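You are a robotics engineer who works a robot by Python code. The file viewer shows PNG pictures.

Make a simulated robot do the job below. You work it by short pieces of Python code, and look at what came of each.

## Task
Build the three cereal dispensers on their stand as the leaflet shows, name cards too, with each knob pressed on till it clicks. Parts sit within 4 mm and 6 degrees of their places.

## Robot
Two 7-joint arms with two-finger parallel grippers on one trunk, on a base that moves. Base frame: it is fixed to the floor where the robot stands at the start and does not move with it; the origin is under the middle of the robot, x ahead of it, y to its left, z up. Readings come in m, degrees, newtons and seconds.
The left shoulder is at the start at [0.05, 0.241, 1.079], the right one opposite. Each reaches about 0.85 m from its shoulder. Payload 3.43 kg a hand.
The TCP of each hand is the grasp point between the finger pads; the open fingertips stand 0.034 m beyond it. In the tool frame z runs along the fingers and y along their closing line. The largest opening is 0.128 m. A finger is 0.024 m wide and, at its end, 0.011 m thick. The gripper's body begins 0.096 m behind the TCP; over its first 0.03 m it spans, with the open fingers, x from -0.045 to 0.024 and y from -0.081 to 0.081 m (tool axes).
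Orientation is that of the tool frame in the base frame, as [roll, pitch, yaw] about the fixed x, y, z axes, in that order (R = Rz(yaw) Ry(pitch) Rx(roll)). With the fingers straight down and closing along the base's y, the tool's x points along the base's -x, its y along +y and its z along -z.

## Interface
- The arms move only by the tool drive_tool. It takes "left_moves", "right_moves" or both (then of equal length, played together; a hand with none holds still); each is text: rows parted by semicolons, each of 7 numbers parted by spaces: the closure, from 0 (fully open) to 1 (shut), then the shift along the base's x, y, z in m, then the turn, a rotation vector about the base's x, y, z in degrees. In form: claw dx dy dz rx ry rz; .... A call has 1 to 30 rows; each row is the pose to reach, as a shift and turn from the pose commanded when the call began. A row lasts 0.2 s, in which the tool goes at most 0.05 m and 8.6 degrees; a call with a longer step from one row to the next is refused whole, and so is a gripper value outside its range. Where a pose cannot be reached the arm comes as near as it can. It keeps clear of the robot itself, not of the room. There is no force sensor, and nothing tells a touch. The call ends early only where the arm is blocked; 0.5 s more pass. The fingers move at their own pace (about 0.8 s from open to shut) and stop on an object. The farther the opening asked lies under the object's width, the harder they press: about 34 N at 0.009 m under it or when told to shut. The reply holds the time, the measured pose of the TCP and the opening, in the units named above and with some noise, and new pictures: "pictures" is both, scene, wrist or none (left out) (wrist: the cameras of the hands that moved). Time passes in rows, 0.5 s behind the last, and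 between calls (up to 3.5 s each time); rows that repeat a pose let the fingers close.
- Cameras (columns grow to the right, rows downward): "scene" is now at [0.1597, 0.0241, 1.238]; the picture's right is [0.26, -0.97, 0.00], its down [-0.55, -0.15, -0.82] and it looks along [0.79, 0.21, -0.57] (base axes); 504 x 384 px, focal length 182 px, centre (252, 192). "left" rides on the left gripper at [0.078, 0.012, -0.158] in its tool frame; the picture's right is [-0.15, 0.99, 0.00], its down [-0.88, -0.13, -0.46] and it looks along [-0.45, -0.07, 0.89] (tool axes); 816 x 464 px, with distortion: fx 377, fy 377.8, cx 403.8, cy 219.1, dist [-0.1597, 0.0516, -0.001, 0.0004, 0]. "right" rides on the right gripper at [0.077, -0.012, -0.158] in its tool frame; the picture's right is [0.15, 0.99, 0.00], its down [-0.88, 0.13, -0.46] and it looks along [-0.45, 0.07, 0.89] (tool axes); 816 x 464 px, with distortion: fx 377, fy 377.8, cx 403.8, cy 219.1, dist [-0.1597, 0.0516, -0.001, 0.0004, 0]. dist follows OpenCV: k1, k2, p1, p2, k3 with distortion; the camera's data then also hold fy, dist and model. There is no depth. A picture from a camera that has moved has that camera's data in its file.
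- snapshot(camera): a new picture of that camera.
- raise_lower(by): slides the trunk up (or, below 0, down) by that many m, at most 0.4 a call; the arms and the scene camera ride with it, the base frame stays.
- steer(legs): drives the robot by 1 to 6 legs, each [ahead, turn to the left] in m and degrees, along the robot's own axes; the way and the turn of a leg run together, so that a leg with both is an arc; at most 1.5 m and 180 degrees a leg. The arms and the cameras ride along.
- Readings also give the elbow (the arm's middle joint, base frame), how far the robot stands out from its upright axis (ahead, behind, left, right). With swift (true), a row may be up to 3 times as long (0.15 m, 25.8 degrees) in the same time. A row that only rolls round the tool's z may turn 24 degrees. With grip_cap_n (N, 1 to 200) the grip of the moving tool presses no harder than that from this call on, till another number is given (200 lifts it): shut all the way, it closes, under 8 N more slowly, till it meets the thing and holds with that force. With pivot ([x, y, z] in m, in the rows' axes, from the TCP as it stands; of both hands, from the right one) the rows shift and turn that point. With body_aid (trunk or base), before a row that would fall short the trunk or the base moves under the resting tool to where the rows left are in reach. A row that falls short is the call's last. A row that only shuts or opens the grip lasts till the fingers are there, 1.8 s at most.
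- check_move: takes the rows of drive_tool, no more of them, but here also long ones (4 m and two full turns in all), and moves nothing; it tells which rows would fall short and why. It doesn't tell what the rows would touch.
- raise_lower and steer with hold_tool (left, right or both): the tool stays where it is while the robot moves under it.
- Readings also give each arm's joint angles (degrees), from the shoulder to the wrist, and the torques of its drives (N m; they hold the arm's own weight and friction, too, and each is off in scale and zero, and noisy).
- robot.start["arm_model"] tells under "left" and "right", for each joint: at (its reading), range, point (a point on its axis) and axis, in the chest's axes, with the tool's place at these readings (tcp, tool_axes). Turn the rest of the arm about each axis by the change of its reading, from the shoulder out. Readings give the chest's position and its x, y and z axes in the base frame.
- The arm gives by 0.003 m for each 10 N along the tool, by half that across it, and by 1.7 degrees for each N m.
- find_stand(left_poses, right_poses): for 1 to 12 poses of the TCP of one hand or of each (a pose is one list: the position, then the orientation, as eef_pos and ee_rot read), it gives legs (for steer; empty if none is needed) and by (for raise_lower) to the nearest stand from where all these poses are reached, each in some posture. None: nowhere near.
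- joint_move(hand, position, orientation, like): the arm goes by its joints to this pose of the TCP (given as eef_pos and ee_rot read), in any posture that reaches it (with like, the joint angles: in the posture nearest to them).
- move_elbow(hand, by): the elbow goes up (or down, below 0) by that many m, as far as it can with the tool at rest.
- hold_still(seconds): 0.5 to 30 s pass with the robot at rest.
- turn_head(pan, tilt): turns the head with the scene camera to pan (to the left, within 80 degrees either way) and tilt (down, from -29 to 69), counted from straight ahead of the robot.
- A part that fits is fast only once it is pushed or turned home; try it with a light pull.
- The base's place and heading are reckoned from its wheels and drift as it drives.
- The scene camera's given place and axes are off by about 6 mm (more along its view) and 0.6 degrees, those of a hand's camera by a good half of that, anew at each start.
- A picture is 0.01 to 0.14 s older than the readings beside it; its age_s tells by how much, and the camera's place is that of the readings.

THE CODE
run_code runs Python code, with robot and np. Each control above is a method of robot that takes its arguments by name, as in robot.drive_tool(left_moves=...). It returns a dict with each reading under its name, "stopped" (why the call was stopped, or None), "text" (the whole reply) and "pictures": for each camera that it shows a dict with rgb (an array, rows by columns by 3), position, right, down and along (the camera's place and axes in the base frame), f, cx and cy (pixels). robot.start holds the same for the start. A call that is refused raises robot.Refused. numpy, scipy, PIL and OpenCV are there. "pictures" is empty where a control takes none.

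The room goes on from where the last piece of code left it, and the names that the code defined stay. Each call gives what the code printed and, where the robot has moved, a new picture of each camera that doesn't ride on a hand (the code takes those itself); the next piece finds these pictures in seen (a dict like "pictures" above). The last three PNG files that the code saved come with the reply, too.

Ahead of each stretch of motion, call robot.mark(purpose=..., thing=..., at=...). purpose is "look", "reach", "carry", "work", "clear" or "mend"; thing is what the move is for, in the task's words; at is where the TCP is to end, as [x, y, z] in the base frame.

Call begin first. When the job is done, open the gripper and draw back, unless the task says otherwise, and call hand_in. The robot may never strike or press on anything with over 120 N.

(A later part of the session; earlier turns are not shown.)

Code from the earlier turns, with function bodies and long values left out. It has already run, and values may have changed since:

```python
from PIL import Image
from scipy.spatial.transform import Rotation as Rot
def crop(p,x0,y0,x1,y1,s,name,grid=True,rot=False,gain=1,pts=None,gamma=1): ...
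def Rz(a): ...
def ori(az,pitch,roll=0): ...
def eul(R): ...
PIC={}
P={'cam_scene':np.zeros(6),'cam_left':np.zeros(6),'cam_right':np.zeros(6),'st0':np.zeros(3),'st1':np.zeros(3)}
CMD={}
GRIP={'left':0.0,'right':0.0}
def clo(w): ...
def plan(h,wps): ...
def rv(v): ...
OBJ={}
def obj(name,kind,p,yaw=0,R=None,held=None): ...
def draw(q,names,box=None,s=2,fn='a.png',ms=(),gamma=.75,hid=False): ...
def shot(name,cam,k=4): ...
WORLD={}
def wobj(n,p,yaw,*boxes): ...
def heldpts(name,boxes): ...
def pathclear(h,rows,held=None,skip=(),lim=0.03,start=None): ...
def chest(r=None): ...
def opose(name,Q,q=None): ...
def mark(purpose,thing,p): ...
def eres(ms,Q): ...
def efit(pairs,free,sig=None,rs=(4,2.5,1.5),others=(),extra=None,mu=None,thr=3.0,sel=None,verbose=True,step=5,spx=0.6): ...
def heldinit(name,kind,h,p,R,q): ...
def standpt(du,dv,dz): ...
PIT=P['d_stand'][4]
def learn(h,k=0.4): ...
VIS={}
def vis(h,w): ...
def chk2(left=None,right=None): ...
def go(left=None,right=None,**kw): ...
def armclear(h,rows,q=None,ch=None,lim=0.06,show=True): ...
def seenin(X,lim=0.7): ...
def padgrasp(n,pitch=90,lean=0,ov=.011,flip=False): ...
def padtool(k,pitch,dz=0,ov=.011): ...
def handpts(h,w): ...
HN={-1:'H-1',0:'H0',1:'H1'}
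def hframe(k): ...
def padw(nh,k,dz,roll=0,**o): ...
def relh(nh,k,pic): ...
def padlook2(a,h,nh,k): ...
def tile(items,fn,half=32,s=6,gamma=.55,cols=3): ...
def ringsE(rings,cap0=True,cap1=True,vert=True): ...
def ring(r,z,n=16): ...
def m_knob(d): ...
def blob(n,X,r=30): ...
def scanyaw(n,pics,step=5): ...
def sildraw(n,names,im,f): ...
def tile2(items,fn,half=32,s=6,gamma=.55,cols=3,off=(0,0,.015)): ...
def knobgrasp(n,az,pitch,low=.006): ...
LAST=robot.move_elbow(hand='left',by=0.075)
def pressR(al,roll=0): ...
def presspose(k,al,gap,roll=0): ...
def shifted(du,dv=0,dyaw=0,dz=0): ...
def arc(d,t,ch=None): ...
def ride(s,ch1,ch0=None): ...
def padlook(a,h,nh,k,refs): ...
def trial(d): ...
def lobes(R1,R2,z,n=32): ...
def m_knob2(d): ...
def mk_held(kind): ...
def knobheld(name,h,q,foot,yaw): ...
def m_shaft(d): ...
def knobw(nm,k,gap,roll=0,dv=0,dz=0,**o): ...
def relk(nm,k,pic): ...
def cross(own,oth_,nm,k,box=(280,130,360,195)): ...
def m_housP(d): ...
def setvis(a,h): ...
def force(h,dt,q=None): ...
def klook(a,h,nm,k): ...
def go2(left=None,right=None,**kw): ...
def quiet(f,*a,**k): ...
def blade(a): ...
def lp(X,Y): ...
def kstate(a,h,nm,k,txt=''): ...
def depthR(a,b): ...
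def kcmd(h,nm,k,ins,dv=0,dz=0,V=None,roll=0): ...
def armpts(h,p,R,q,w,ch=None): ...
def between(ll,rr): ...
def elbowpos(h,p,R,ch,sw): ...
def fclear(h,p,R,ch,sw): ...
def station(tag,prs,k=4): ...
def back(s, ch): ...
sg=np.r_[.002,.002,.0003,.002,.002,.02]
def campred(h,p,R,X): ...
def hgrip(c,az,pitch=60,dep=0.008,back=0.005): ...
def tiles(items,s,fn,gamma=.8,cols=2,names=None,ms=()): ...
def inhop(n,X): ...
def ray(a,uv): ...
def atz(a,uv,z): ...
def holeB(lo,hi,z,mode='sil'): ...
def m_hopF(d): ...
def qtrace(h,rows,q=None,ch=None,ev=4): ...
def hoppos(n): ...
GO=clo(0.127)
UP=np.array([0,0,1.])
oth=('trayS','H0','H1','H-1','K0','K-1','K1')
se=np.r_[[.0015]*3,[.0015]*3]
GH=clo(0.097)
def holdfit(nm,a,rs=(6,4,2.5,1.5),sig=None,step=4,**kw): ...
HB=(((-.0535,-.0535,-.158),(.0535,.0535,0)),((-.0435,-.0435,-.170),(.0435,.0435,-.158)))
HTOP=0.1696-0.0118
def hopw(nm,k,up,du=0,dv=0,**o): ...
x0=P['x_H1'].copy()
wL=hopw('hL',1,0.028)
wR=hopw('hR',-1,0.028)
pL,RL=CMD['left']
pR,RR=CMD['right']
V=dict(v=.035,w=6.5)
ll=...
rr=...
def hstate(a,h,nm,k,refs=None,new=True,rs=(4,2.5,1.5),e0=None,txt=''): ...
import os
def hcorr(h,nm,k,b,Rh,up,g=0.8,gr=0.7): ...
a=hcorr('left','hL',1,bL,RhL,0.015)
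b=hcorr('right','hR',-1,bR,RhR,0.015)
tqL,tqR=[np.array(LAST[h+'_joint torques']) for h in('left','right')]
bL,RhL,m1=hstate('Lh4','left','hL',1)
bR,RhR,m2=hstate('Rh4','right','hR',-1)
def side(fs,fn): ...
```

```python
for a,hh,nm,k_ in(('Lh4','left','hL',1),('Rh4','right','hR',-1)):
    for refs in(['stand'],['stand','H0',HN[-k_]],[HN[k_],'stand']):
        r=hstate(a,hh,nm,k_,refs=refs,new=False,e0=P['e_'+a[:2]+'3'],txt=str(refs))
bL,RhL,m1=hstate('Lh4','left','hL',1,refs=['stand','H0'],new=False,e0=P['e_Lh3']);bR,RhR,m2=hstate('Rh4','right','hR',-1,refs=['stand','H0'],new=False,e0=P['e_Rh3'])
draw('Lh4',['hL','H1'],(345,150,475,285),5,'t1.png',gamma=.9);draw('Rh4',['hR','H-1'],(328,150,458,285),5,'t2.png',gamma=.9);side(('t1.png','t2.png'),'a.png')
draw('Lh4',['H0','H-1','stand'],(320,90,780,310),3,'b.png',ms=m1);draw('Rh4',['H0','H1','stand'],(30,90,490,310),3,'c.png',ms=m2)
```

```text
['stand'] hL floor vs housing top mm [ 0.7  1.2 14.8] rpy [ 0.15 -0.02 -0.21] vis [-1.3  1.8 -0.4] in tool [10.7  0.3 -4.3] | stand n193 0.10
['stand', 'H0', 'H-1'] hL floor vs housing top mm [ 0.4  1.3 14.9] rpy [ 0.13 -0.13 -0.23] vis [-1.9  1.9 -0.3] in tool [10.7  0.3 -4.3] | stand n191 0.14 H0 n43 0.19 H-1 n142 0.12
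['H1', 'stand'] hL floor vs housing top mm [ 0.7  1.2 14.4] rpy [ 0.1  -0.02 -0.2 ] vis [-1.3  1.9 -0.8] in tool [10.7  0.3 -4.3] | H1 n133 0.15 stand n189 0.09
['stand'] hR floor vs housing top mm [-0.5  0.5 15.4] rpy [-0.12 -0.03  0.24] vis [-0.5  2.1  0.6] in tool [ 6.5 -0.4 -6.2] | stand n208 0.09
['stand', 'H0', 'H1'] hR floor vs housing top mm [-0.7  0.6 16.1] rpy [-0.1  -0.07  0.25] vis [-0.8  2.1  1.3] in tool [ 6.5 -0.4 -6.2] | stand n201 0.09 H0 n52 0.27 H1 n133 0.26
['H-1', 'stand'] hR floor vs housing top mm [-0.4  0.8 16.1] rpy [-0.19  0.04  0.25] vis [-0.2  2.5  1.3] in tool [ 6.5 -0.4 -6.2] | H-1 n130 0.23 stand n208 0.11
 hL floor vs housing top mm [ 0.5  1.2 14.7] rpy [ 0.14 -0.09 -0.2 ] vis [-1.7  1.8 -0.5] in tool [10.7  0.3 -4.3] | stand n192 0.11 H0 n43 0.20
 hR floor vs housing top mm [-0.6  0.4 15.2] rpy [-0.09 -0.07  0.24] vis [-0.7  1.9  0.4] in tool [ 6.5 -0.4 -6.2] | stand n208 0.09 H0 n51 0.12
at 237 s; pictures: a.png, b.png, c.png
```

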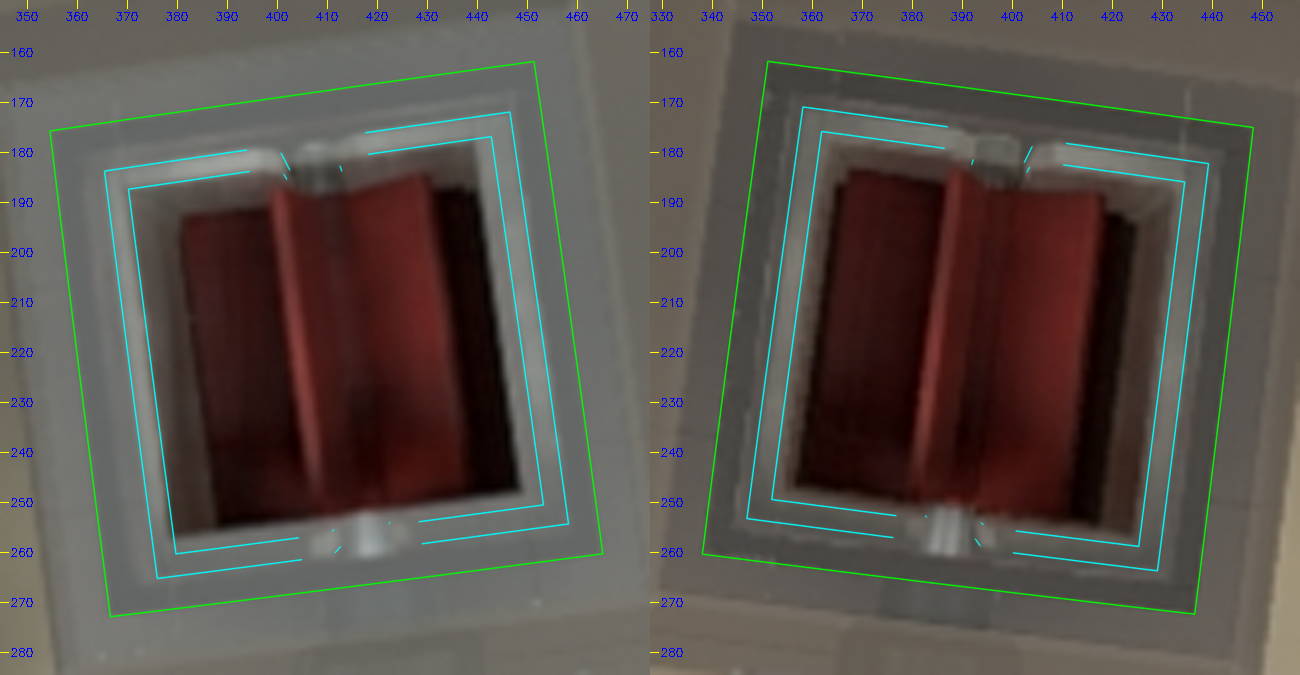

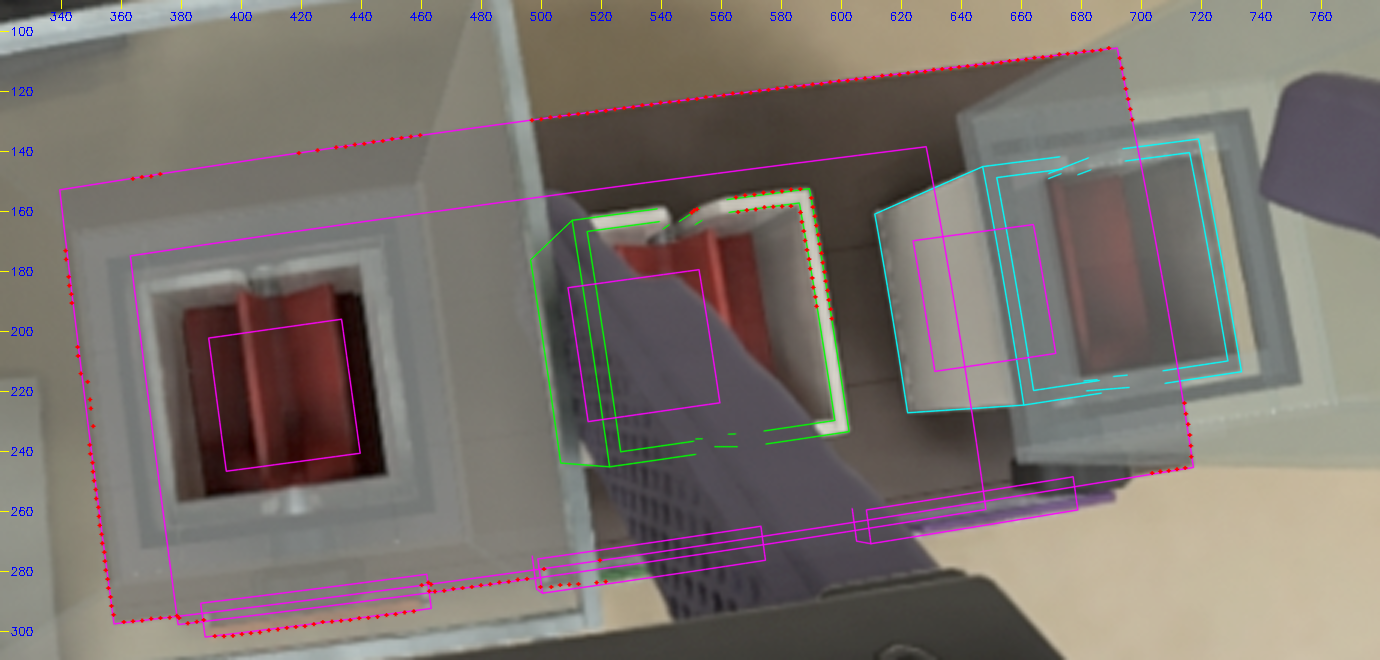

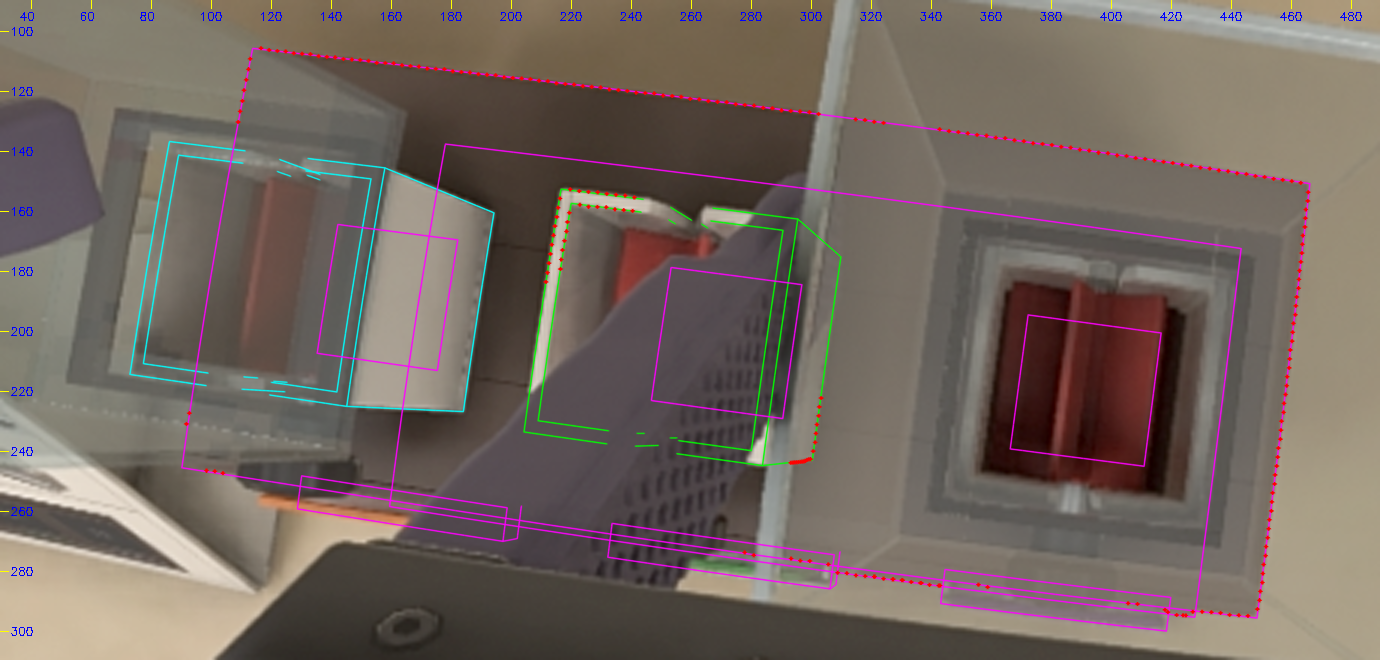

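```python
def hdown(h,nm,k,b,Rh,ups,g=0.8): return [(*hcorr(h,nm,k,b,Rh,u,g,0.5),GRIP[h]) for u in ups]
ups=(0.0125,0.008,0.003,-0.0003)
go2(left=hdown('left','hL',1,bL,RhL,ups),right=hdown('right','hR',-1,bR,RhR,ups))
bL,RhL,m1=hstate('Lh5','left','hL',1,refs=['stand','H0'],e0=P['e_Lh4']);bR,RhR,m2=hstate('Rh5','right','hR',-1,refs=['stand','H0'],e0=P['e_Rh4'])
print(force('left',np.array(LAST['left_joint torques'])-tqL),force('right',np.array(LAST['right_joint torques'])-tqR))
for nm,a in(('hL','Lh5'),('hR','Rh5')): p,R=opose(nm,P,PIC[a]);obj(nm+'w','hopF',p,R=R)
draw('Lh5',['hRw','H-1'],(600,95,790,275),3.5,'t1.png');draw('Rh5',['hLw','H1'],(20,95,210,275),3.5,'t2.png');side(('t1.png','t2.png'),'a.png')
shot('Sh5','scene');crop(PIC['Sh5'],220,40,420,190,6,'b.png')
```

```text
left at [0.8077 0.2306 1.1045] err mm [ 0.6  1.3 -1.7] deg [ 0.11 -0.06 -0.37] w 0.1056 
   q [104.0, 5.6, -86.1, 60.1, 79.3, -78.8, -137.3] tq [18.56, 0.51, 5.46, 0.16, -0.81, 0.68, -0.14] elbow [0.4612 0.4135 1.248 ] chest z 1.17 stopped: None
right at [ 0.8113 -0.0389  1.1073] err mm [ 1.3 -1.9 -0.1] deg [-0.06 -0.04  0.15] w 0.1057 
   q [114.8, 45.7, -98.8, 93.2, 81.7, -82.8, -120.1] tq [11.91, -1.63, 6.21, -1.66, -0.67, 0.42, 0.2] elbow [ 0.5347 -0.2909  1.2619] chest z 1.17 stopped: None
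 hL floor vs housing top mm [ 1.  -0.2 -1.7] rpy [ 0.11 -0.1  -0.18] vis [-0.7 -0.4  0.1] in tool [10.7  0.2 -4.3] | stand n207 0.13 H0 n56 0.22
 hR floor vs housing top mm [-0.3 -0.3 -0.6] rpy [-0.14 -0.2   0.16] vis [-0.9  0.7 -1.3] in tool [ 6.5 -0.4 -6.2] | stand n202 0.10 H0 n51 0.11
[ 1.1 -0.1 -0.8] [-0.2  0.5 -0.3]
at 239 s; pictures: scene, a.png, b.png
```

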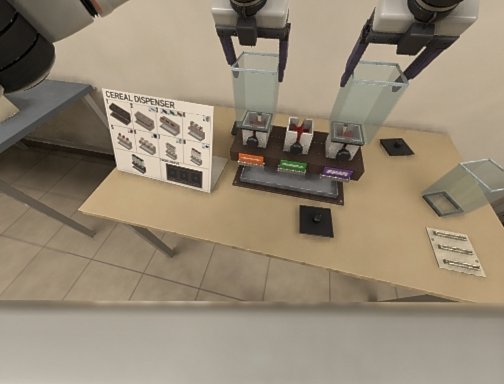

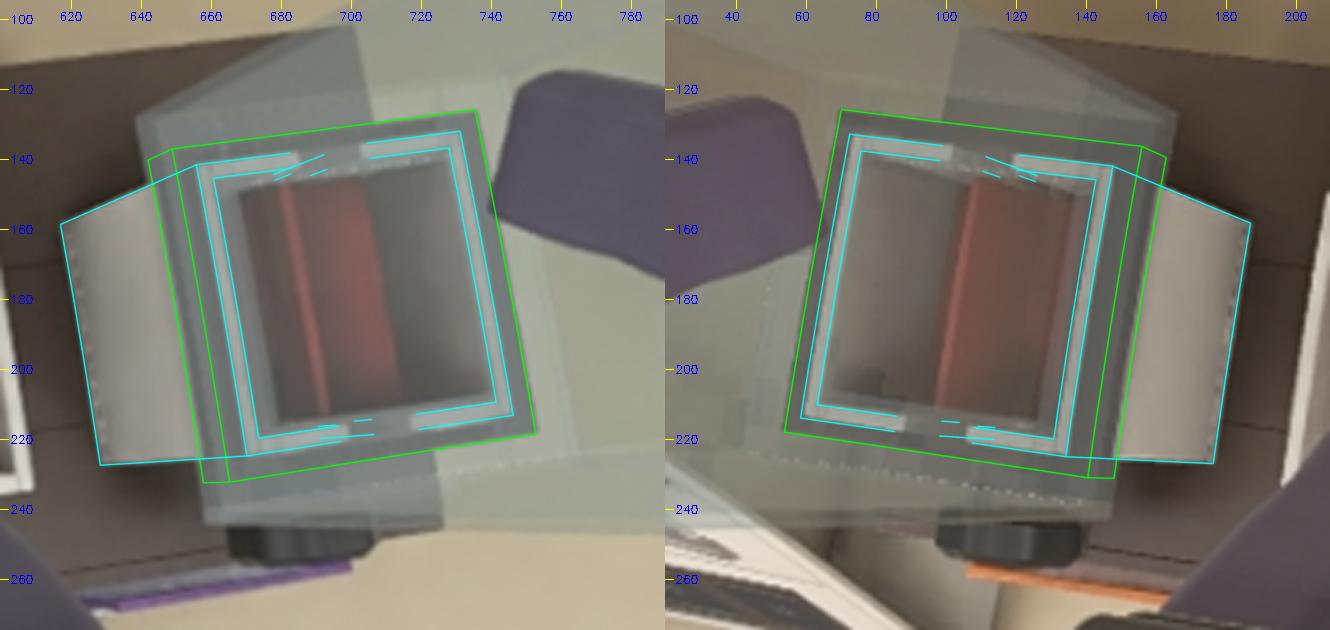

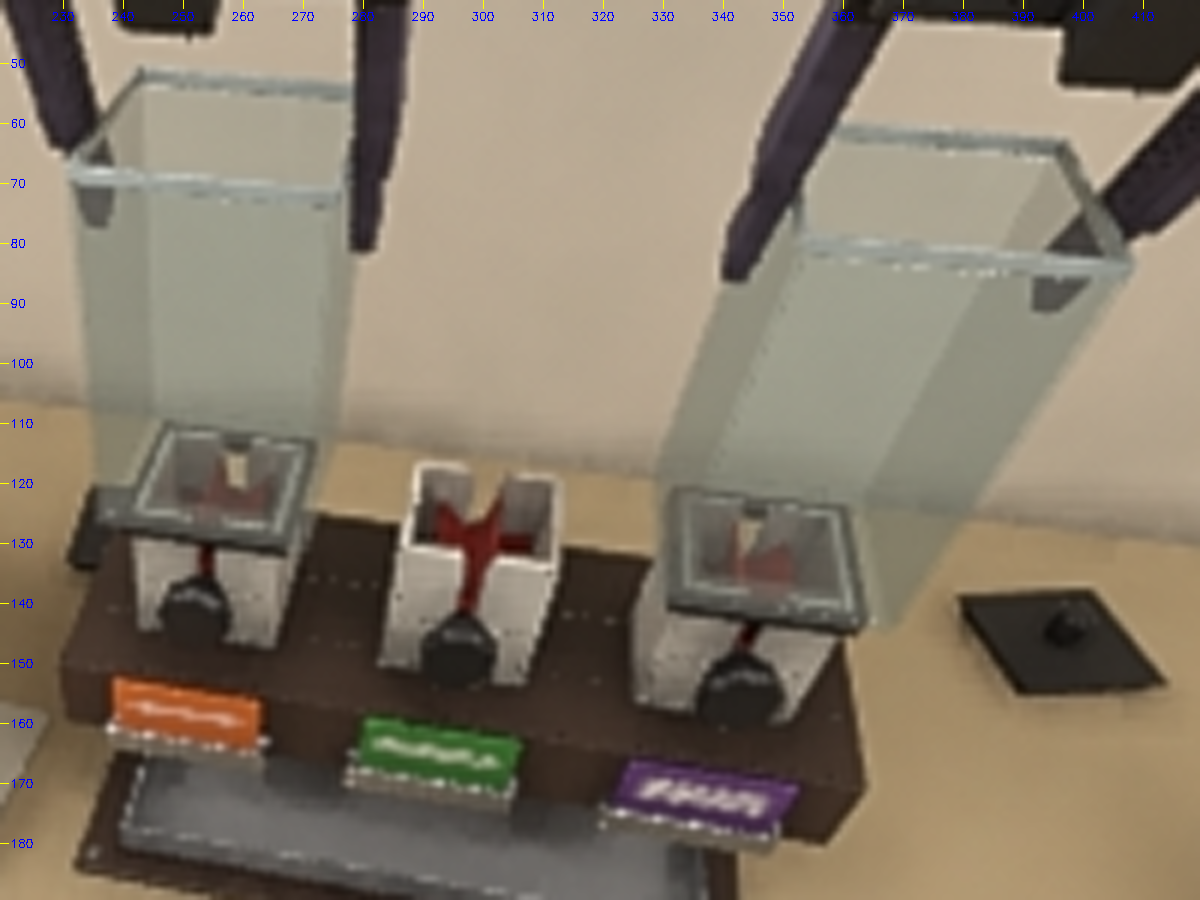

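```python
pl,Rl=CMD['left'];pr,Rr=CMD['right']
mark('clear','hoppers',pr)
a=pl+[0,0,-0.0012];b=pr+[0,0,-0.002]
go2(left=[(a,Rl,GH),(a,Rl,clo(0.123))],right=[(b,Rr,GH),(b,Rr,clo(0.123))])
def placed(a,h,nm,wn,k,e0,refs=('stand','H0')):
    shot(a,h);P['e_'+a]=e0.copy()
    efit([(a,o) for o in refs],['e_'+a],{'e_'+a:np.r_[[.002]*3,[.002]*3]},rs=(4,2.5,1.5),others=oth,step=3,thr=3.5,verbose=False);setvis(a,h)
    p,R=opose(nm,P,PIC[a]);obj(wn,OBJ[nm]['kind'],p,R=R)
    ms=efit([(a,wn)],['x_'+wn],{'x_'+wn:np.r_[[.002]*3,[.01]*3]},rs=(3,2,1.5),step=4,verbose=False)
    x=P['x_'+wn];R=rv(x[3:]);print(wn,'top',x[:3],'vs nominal',np.round(1000*(x[:3]-standpt(0,k*PIT,0))[:2],1),'floor vs housing',np.round(1000*(x[:3]+R@[0,0,-HTOP]-hframe(k)[0]),1),'rpy',np.round(eul(R),2),'res %.2f'%np.median(np.abs(eres(ms,P)[0])));return ms
m1=placed('Lh6','left','hL','P1',1,P['e_Lh5']);m2=placed('Rh6','right','hR','P-1',-1,P['e_Rh5'])
draw('Lh6',['P1'],(255,60,530,335),2.5,'t1.png',gamma=1.1);draw('Rh6',['P-1'],(265,60,540,335),2.5,'t2.png',gamma=1.1);side(('t1.png','t2.png'),'a.png')
```

```text
left at [0.8073 0.229  1.1034] err mm [ 0.2 -0.3 -1.6] deg [ 0.01 -0.12 -0.36] w 0.1227 
   q [103.9, 5.7, -86.1, 60.4, 79.1, -78.8, -137.1] tq [17.63, 0.68, 4.81, 0.36, -0.49, 0.28, -0.17] elbow [0.4612 0.4135 1.248 ] chest z 1.1701 stopped: None
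right at [ 0.8098 -0.0375  1.104 ] err mm [-0.2 -0.5 -1.4] deg [ 0.06 -0.12  0.09] w 0.1231 
   q [114.6, 45.8, -98.9, 93.6, 81.5, -82.6, -119.9] tq [10.86, -1.69, 5.44, -1.58, -0.46, 0.21, 0.18] elbow [ 0.5321 -0.2933  1.2624] chest z 1.1701 stopped: None
P1 top [0.814  0.2298 1.1136] vs nominal [-0.5 -1.3] floor vs housing [ 0.7 -0.6 -1.8] rpy [ 0.05 -0.04 -0.1 ] res 0.13
P-1 top [ 0.8106 -0.0376  1.1137] vs nominal [-4.2  1.2] floor vs housing [-0.6  0.3 -1.4] rpy [ 0.02 -0.96  0.23] res 0.21
at 240 s; pictures: scene, a.png
```

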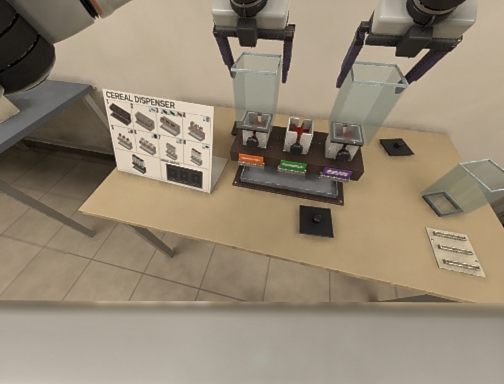

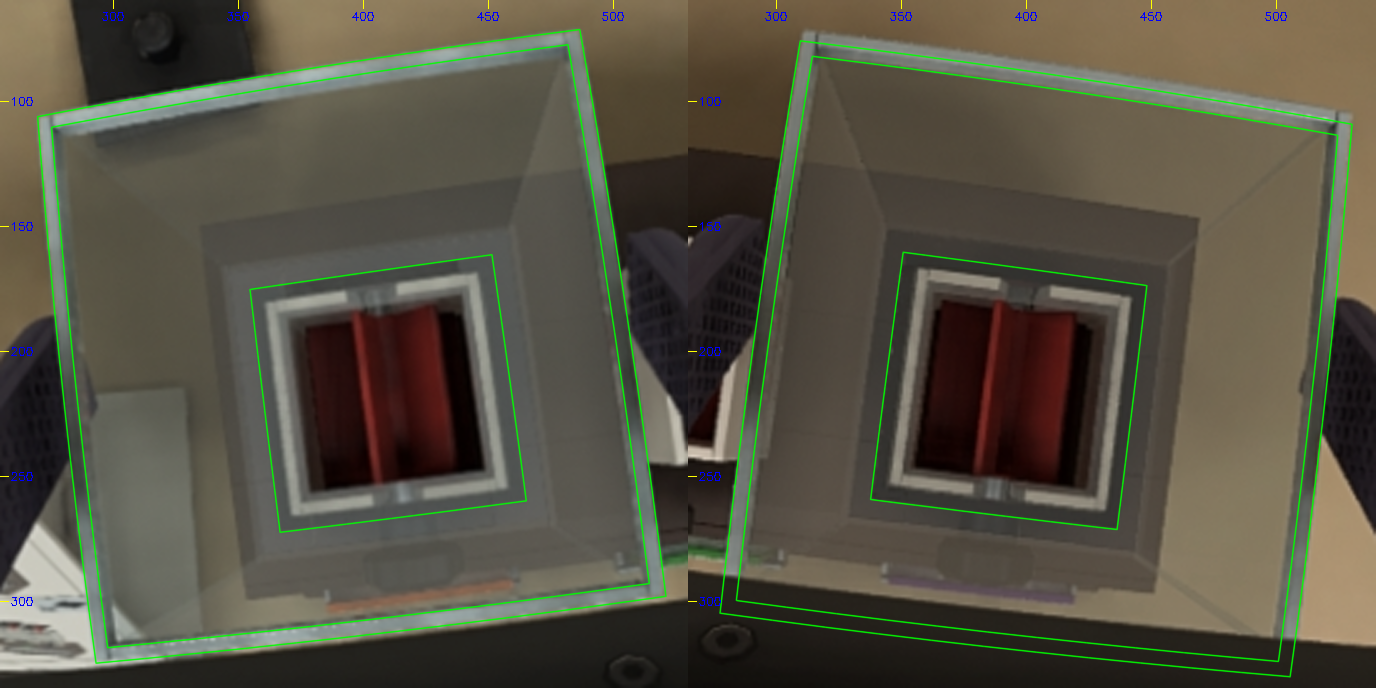

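```python
obj('P-1','hopF',[0.8133,-0.0376,1.1136],0.2)
ms=efit([('Rh6','P-1')],['x_P-1'],{'x_P-1':np.r_[[.002]*3,[.01]*3]},rs=(2.5,2,1.5),step=4)
draw('Rh6',['P-1'],(265,60,540,335),3,'a.png',gamma=1.1)
HTOP=0.1561
for n in('P1','P-1'): wobj(n,P['x_'+n][:3],eul(rv(P['x_'+n][3:]))[2],*HB)
c3,y3=hoppos('hop3');wobj('hop3',c3,y3,*HB);g3=hgrip(c3,y3-90)
pl,Rl=CMD['left'];pr,Rr=CMD['right'];c,A=chest();hd=eul(A)[2]
rr=plan('right',[(pr+[-0.015,0,0.04],Rr,dict(v=.022)),(pr+[-0.03,-0.02,0.075],Rr,dict(v=.03)),((0.775,-0.25,1.15),ori(-35,60),dict(g=GO)),(g3[0]+[-0.003,0.015,0.11],g3[1]),(g3[0]+0.052*UP,g3[1],dict(v=.03))])
park=(c+A@[0.42,0.44,0.0],ori(hd-8,62))
ll=plan('left',[(pl+[-0.015,0,0.04],Rl,dict(v=.022)),(pl+[-0.04,0.01,0.075],Rl,dict(v=.03)),(park[0],park[1],dict(g=clo(0.056)))])
print(park[0],len(ll),len(rr))
pathclear('left',ll,lim=.04);pathclear('right',rr,lim=.04);armclear('left',ll);armclear('right',rr);between(ll,rr);print(chk2(ll,rr))
```

```text
Rh6/P-1 n327 0.10
x_P-1 [ 0.8129 -0.0375  1.1139] rpy [ 0.02 -0.22  0.25] sd [0.1 0.  0.1 1.  1.2 0.8]
[0.4863 0.6149 1.1701] 15 16
clear: fing-P1 7mm@1
clear: fing-P-1 6mm@1, fing-hop3 13mm@15
arm left ikerr 0.0 end q [ 113.   85.  -74.  107.   97. -100. -164.] elbow [0.142 0.647 1.194] | 
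arm right ikerr 0.0 end q [ 103.   71. -114.   71.   67.  -76.  -95.] elbow [ 0.457 -0.385  1.188] | 
between hands mm [99, 103, 121, 167, 230, 296, 364, 426, 486, 545, 607, 673, 742, 807, 849, 851]
True
at 240 s; pictures: scene, a.png
```

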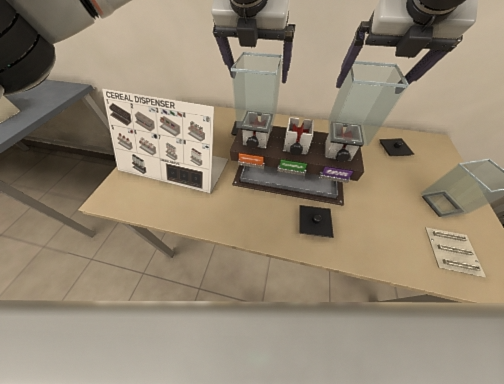

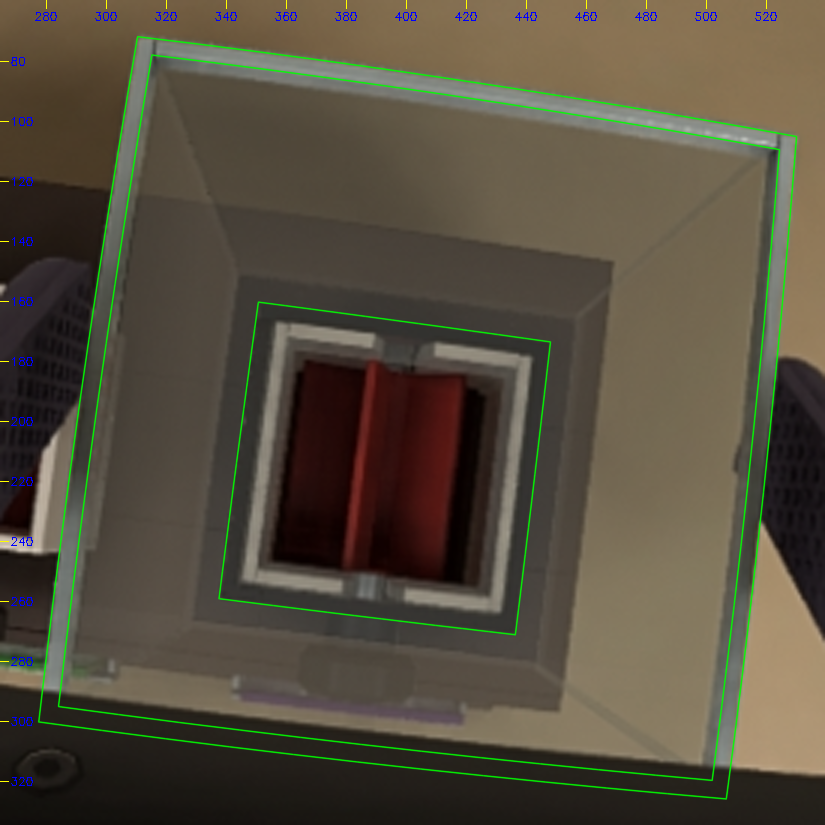

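```python
rr=plan('right',[(pr+[-0.02,0,0.055],Rr,dict(v=.024,b=.7)),(pr+[-0.035,-0.04,0.08],Rr,dict(v=.035)),((0.775,-0.25,1.15),ori(-35,60),dict(g=GO)),(g3[0]+[-0.003,0.015,0.11],g3[1]),(g3[0]+0.052*UP,g3[1],dict(v=.03))])
park=(c+A@[0.44,0.40,0.0],ori(hd+6,62))
ll=plan('left',[(pl+[-0.02,0,0.055],Rl,dict(v=.024,b=.7)),(pl+[-0.05,0.025,0.08],Rl,dict(v=.035,g=GRIP['left'])),(park[0],park[1],dict(g=clo(0.056)))])
pathclear('left',ll,lim=.04);pathclear('right',rr,lim=.04);armclear('left',ll)
mark('reach','hopper',g3[0])
go(left=ll,right=rr)
shot('Rh7','right');P['e_Rh7']=np.zeros(6)
ms=efit([('Rh7','hop3')],['e_Rh7'],{'e_Rh7':np.r_[[.003]*3,[.002]*3]},rs=(3,2,1.5),step=4);setvis('Rh7','right');print(VIS['right'][0],Rot.from_matrix(VIS['right'][1]).as_rotvec(degrees=True))
draw('Rh7',['hop3','lid2'],s=1.5,fn='b.png')
```

```text
clear: fing-P1 7mm@0
clear: fing-P-1 7mm@0, fing-hop3 13mm@16
arm left ikerr 0.0 end q [ 115.   77.  -77.  111.   91. -102. -141.] elbow [0.181 0.646 1.212] | 
left at [0.51   0.5822 1.1709] err mm [-4.7  1.8  0.8] deg [ 0.02  0.09 -0.22] w 0.0556 
   q [111.7, 77.6, -73.5, 111.4, 90.3, -101.8, -141.4] tq [8.33, -3.68, 4.93, -0.22, -0.4, 0.33, -0.18] elbow [0.1825 0.6444 1.2127] chest z 1.1739 stopped: None
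right at [ 0.7997 -0.453   0.9362] err mm [ 1.9 -0.5  0.2] deg [-0.08 -0.22  0.02] w 0.1256 
   q [100.1, 70.8, -110.9, 70.5, 66.5, -75.6, -95.4] tq [8.24, -1.76, 5.1, -1.18, -0.49, 0.1, 0.16] elbow [ 0.4588 -0.3876  1.1884] chest z 1.1739 stopped: None
Rh7/hop3 n245 0.19
[ 0.0006 -0.0006  0.0026] [ 0.0482 -0.4167  0.0765]
at 244 s; pictures: scene, b.png
```

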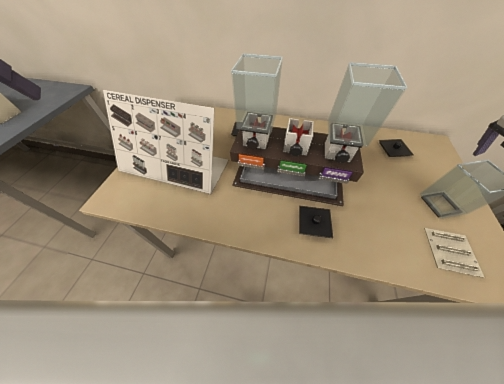

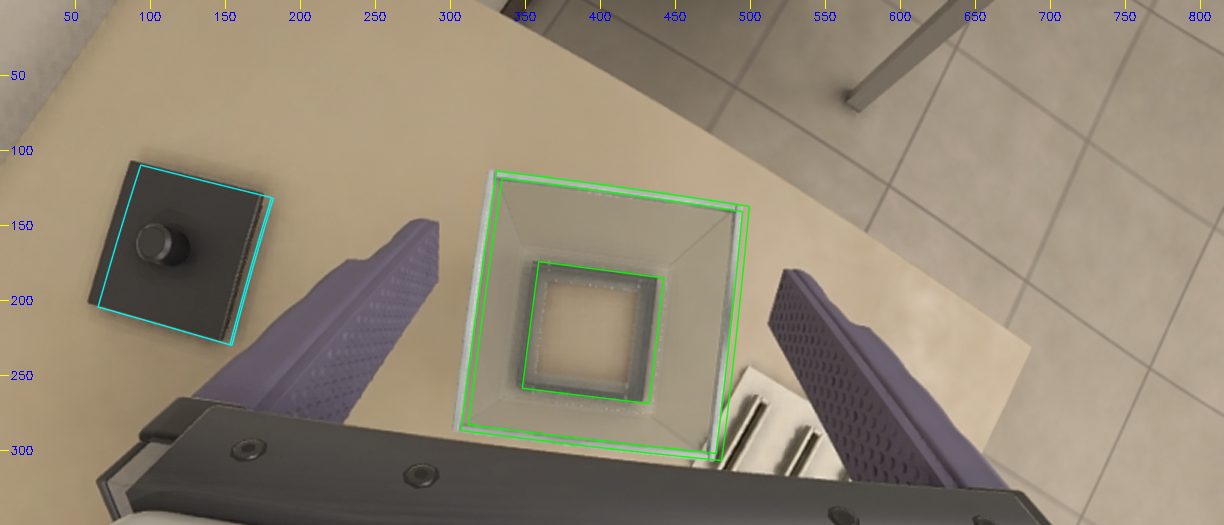

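```python
def mfit(prs,key,sig,starts,rs=(2.5,2,1.5),step=4,others=(),thr=3.0):
    "try several starts for one parameter block, keep the one with most good edge points"
    x0=P[key].copy();best=None
    for d in starts:
        P[key]=x0+np.r_[d,np.zeros(len(x0)-len(d))]
        ms=efit(prs,[key],{key:sig},rs=rs,step=step,others=others,verbose=False,thr=thr,mu={key:x0} if key[0]=='x' else None)
        r=np.concatenate(eres(ms,P));sc=(np.abs(r)<.5).sum()
        if best is None or sc>best[0]: best=(sc,P[key].copy(),ms,np.median(np.abs(r)),len(r))
    P[key]=best[1];print(key,'good',best[0],'of',best[4],'res %.2f'%best[3],'change',np.round(1000*(P[key]-x0),1));return best[2]
G9=[(a,b,0) for a in(-.003,0,.003) for b in(-.003,0,.003)]
P['e_Rh7']=np.zeros(6)
ms=mfit([('Rh7','hop3')],'e_Rh7',np.r_[[.004]*3,[.002]*3],G9);setvis('Rh7','right');print(VIS['right'][0],Rot.from_matrix(VIS['right'][1]).as_rotvec(degrees=True))
draw('Rh7',['hop3','lid2'],(40,80,520,320),2.6,'b.png',ms=ms)
```

```text
e_Rh7 good 290 of 329 res 0.18 change [ 1.8 -0.9 -1.4  0.4  2.8 -0.6]
[-0.0014 -0.0019  0.0016] [-0.0988  0.1268  0.0309]
at 244 s; pictures: b.png
```

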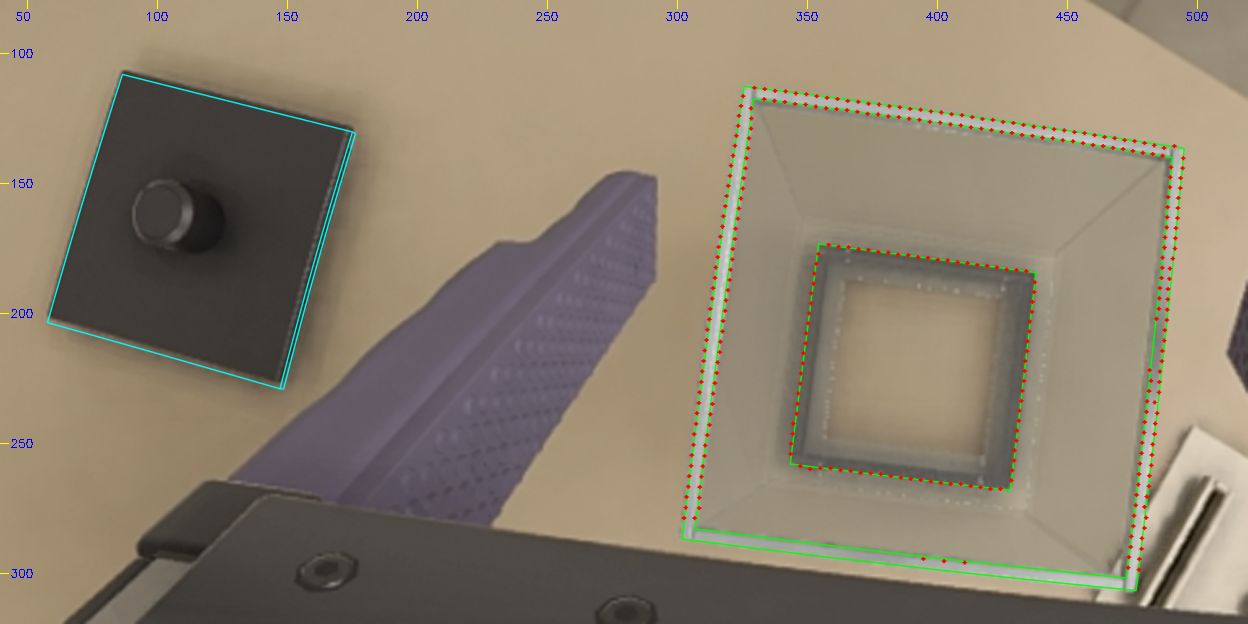

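```python
learn('right',0.5)
g3=vis('right',hgrip(c3,y3-90,dep=0.0005,back=0.008))
rr=plan('right',[(g3[0]+0.012*UP,g3[1],dict(v=.02)),(g3[0],g3[1],dict(v=.012))])
mark('reach','hopper',g3[0])
go(right=rr+[(g3[0],g3[1],GH)])
shot('Rh8','right');P['e_Rh8']=P['e_Rh7'].copy()
heldinit('hM','hopF','right',c3,Rz(y3-90),PIC['Rh8']);P['x_hM'][1]=0
ms=mfit([('Rh8','hM')],'x_hM',np.r_[[.003]*3,[.015]*3],[(a,0,b) for a in(-.0025,0,.0025) for b in(-.002,0,.002)])
print(P['x_hM'],opose('hM',P,PIC['Rh8'])[0],eul(opose('hM',P,PIC['Rh8'])[1]))
draw('Rh8',['hM'],(265,60,540,335),3,'b.png',ms=ms,gamma=1.1)
WORLD.pop('hop3');hm=(heldpts('hM',HB),.106)
wM=hopw('hM',0,0.028);pr,Rr=CMD['right'];V=dict(v=.038,w=7)
rr=plan('right',[(pr+0.03*UP,Rr,dict(v=.018)),((0.73,-0.36,1.06),ori(-48,60),V),((0.645,-0.10,1.155),ori(-15,60),V),((0.65,wM[0][1],1.165),wM[1],dict(v=.038,b=2.5)),(wM[0]+[-0.10,0,0.018],wM[1],dict(v=.03)),(wM[0]+[-0.02,0,0.01],wM[1],dict(v=.028)),(wM[0],wM[1],dict(v=.011))])
print(len(rr),wM[0]);pathclear('right',rr,hm,lim=.05);armclear('right',rr);qtrace('right',rr);print(chk2(right=rr))
```

```text
right at [ 0.797  -0.4469  0.8893] err mm [-1.   1.  -0.5] deg [0.13 0.17 0.05] w 0.1059 
   q [94.0, 69.5, -111.4, 69.8, 66.5, -70.3, -91.7] tq [9.1, -0.45, 5.02, -0.63, -0.56, 0.13, 0.18] elbow [ 0.4646 -0.3845  1.1721] chest z 1.1739 stopped: None
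x_hM good 268 of 301 res 0.15 change [-0.4  0.1 -0.  -1.2  0.8  0.8]
[ 0.0082  0.0001  0.0038 -3.0355 -0.0014 -0.807 ] [ 0.7992 -0.457   0.8917] [ -0.0589  -0.0407 -66.5566]
26 [0.8047 0.0959 1.1407]
clear: held-table 7mm@0, held-H0 14mm@25, fing-P-1 15mm@25, fing-P1 16mm@25, held-P-1 26mm@25, held-P1 27mm@25, held-K0 30mm@25, held-rack 45mm@0
arm right ikerr 0.0 end q [ 113.   23.  -94.   78.   82.  -88. -113.] elbow [ 0.564 -0.172  1.288] | 
   0 [ 0.798 -0.448  0.908] [  96.   70. -111.   71.   66.  -73.  -93.] 0.0
   4 [ 0.75  -0.386  1.018] [ 110.   82. -104.   97.   64.  -91. -100.] 0.0
   8 [ 0.701 -0.272  1.092] [ 118.   80.  -97.  116.   73. -103. -100.] 0.0
   12 [ 0.657 -0.136  1.142] [ 123.   65.  -91.  124.   88. -106.  -93.] 0.0
   16 [0.648 0.012 1.161] [ 123.   41.  -88.  117.   92. -102.  -88.] 0.0
   20 [0.702 0.096 1.159] [119.  27. -90.  99.  87. -96. -97.] 0.0
   24 [0.795 0.096 1.146] [ 114.   24.  -93.   80.   83.  -89. -112.] 0.0
   25 [0.805 0.096 1.141] [ 113.   23.  -94.   78.   82.  -88. -113.] 0.0
True
at 246 s; pictures: scene, b.png
```

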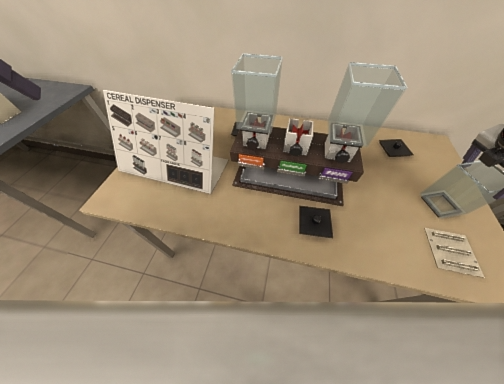

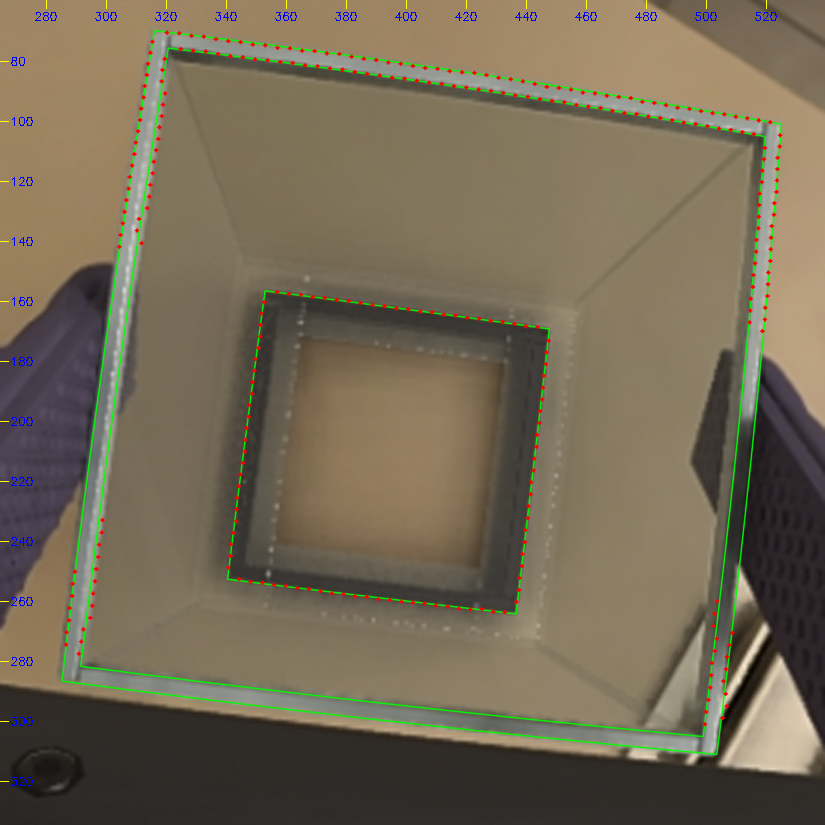

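```python
mark('carry','hopper',hopw('hM',0,0)[0])
go(right=rr)
bM,RhM,m2=hstate('Rh9','right','hM',0,refs=['stand','H0','H1','H-1'])
draw('Rh9',['hM','H0','P1','P-1'],s=1.5,fn='b.png');draw('Rh9',['hM','H0'],(328,145,458,280),6,'a.png',ms=m2,gamma=.9)
```

```text
right at [0.8067 0.0968 1.14  ] err mm [ 1.9  0.9 -0.7] deg [-0.03  0.25 -0.02] w 0.1059 
   q [113.3, 22.9, -94.0, 77.2, 82.6, -88.1, -113.8] tq [13.31, 0.21, 5.61, -2.42, -0.94, 0.31, 0.24] elbow [ 0.5661 -0.1769  1.2896] chest z 1.1732 stopped: None
 hM floor vs housing top mm [ 1.4 -1.2 27.3] rpy [-0.22  0.17 -0.  ] vis [ 0.4 -1.9 -0.6] in tool [ 8.  -0.4  2.9] | stand n213 0.15 H0 n175 0.17 H1 n39 0.34 H-1 n82 0.09
at 251 s; pictures: scene, b.png, a.png
```

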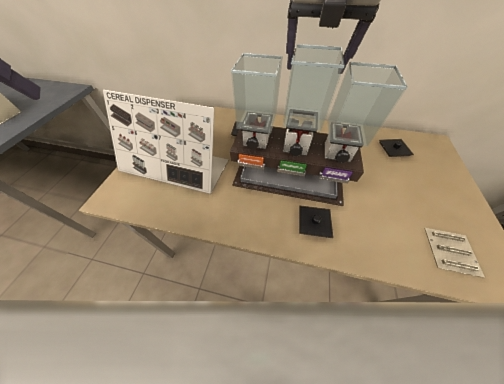

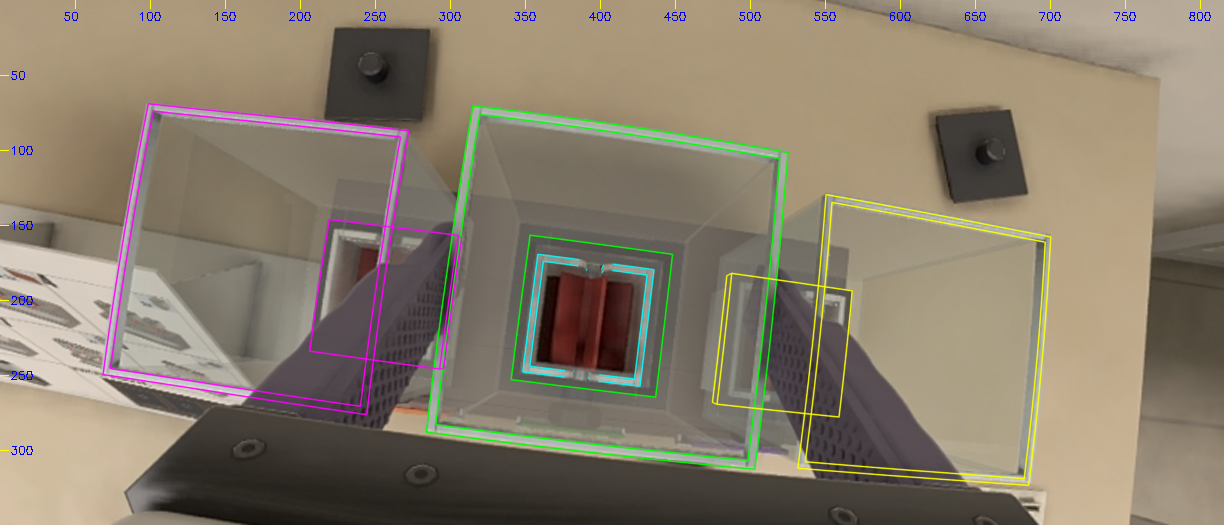

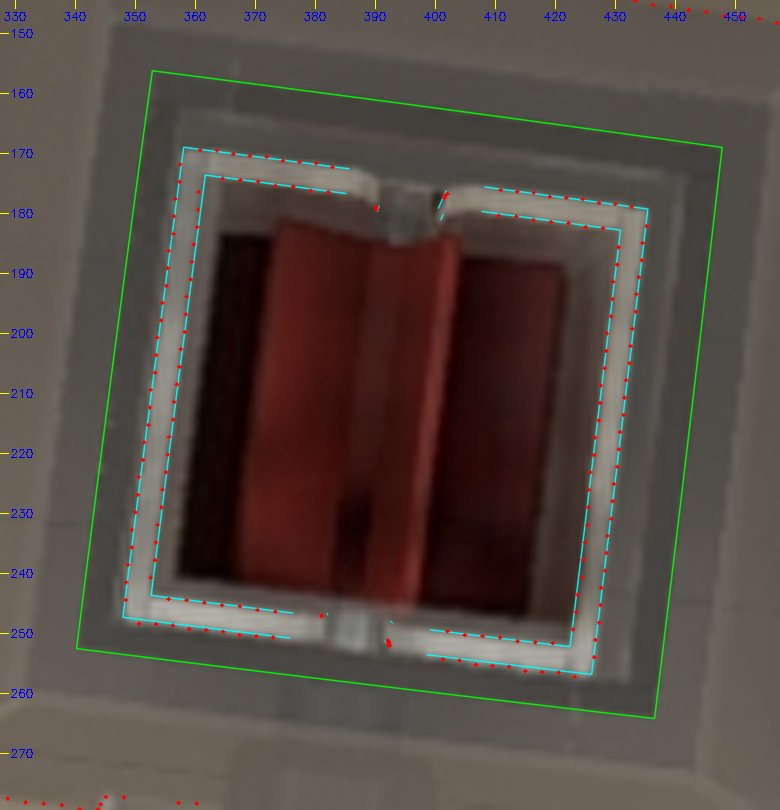

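```python
a=hcorr('right','hM',0,bM,RhM,0.017,g=.6,gr=.5)
go(right=plan('right',[(*a,dict(n=2))]));tqR=np.array(LAST['right_joint torques'])
bM,RhM,m2=hstate('Rh10','right','hM',0,refs=['stand','P1','P-1'],e0=P['e_Rh9'],rs=(2.5,2,1.5))
draw('Rh10',['hM','H0'],(328,145,458,280),6,'a.png',ms=m2,gamma=.9)
```

```text
right at [0.8048 0.0965 1.1297] err mm [ 1.1  0.2 -0.7] deg [-0.2   0.46 -0.13] w 0.1059 
   q [112.4, 23.4, -94.3, 78.7, 81.8, -87.5, -112.5] tq [13.59, 0.39, 5.88, -1.95, -0.75, 0.27, 0.15] elbow [ 0.5658 -0.1768  1.2842] chest z 1.1732 stopped: None
 hM floor vs housing top mm [-0.7 -1.3 17.4] rpy [-0.3   0.01 -0.2 ] vis [-0.2 -1.6 -0.3] in tool [ 8.  -0.4  3. ] | stand n209 0.17 P1 n297 0.14 P-1 n197 0.23
at 252 s; pictures: scene, a.png
```

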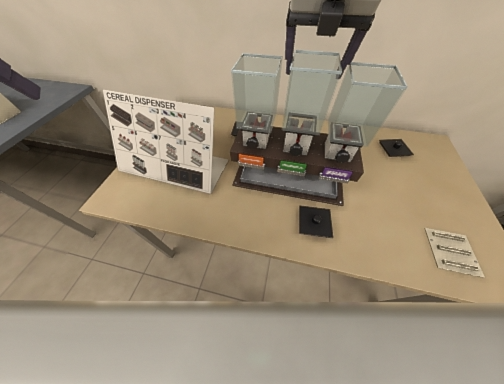

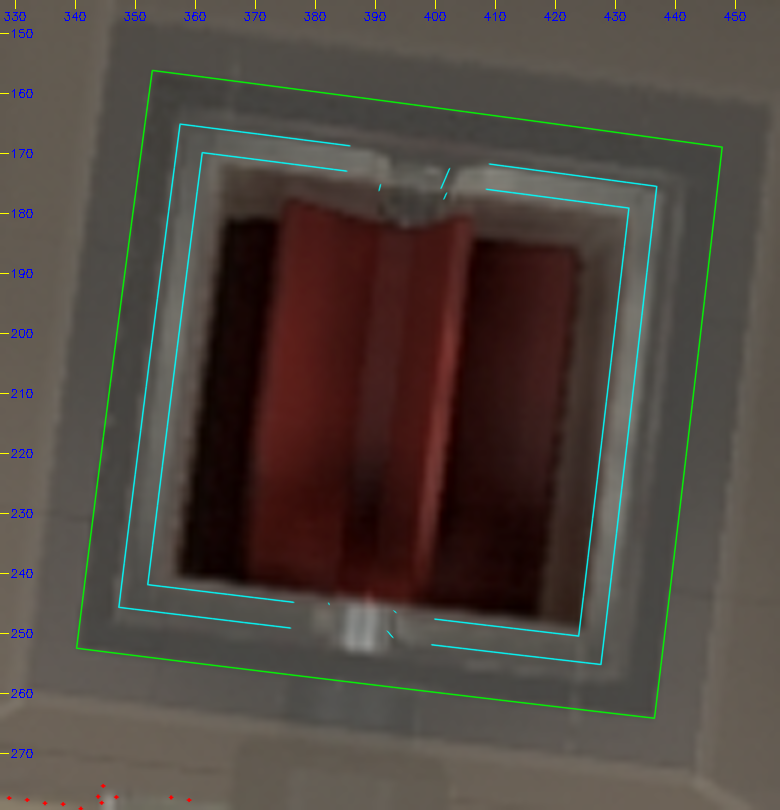

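```python
go2(right=hdown('right','hM',0,bM-[0.0004,0,0],RhM,(0.0145,0.009,0.0035,-0.0005),g=.85))
bM,RhM,m2=hstate('Rh11','right','hM',0,refs=['stand','P1','P-1'],e0=P['e_Rh10'],rs=(2.5,2,1.5))
print(force('right',np.array(LAST['right_joint torques'])-tqR))
draw('Rh11',['hM','H0','P1','P-1'],(40,50,740,340),2,'a.png',gamma=.9)
```

```text
right at [0.8053 0.0957 1.1119] err mm [ 0.7 -1.3 -0.6] deg [-0.2   0.06 -0.22] w 0.1059 
   q [110.9, 24.0, -94.8, 80.4, 80.4, -86.2, -111.0] tq [11.5, 0.2, 5.41, -1.75, -0.16, 0.25, 0.11] elbow [ 0.5677 -0.1777  1.2748] chest z 1.1733 stopped: None
 hM floor vs housing top mm [ 0.3 -2.2 -0.1] rpy [-0.16 -0.18 -0.22] vis [-0.2 -2.1 -0.1] in tool [ 8.  -0.4  2.9] | stand n143 0.10 P1 n243 0.19 P-1 n225 0.25
[-0.5  0.6 -3.3]
at 253 s; pictures: scene, a.png
```

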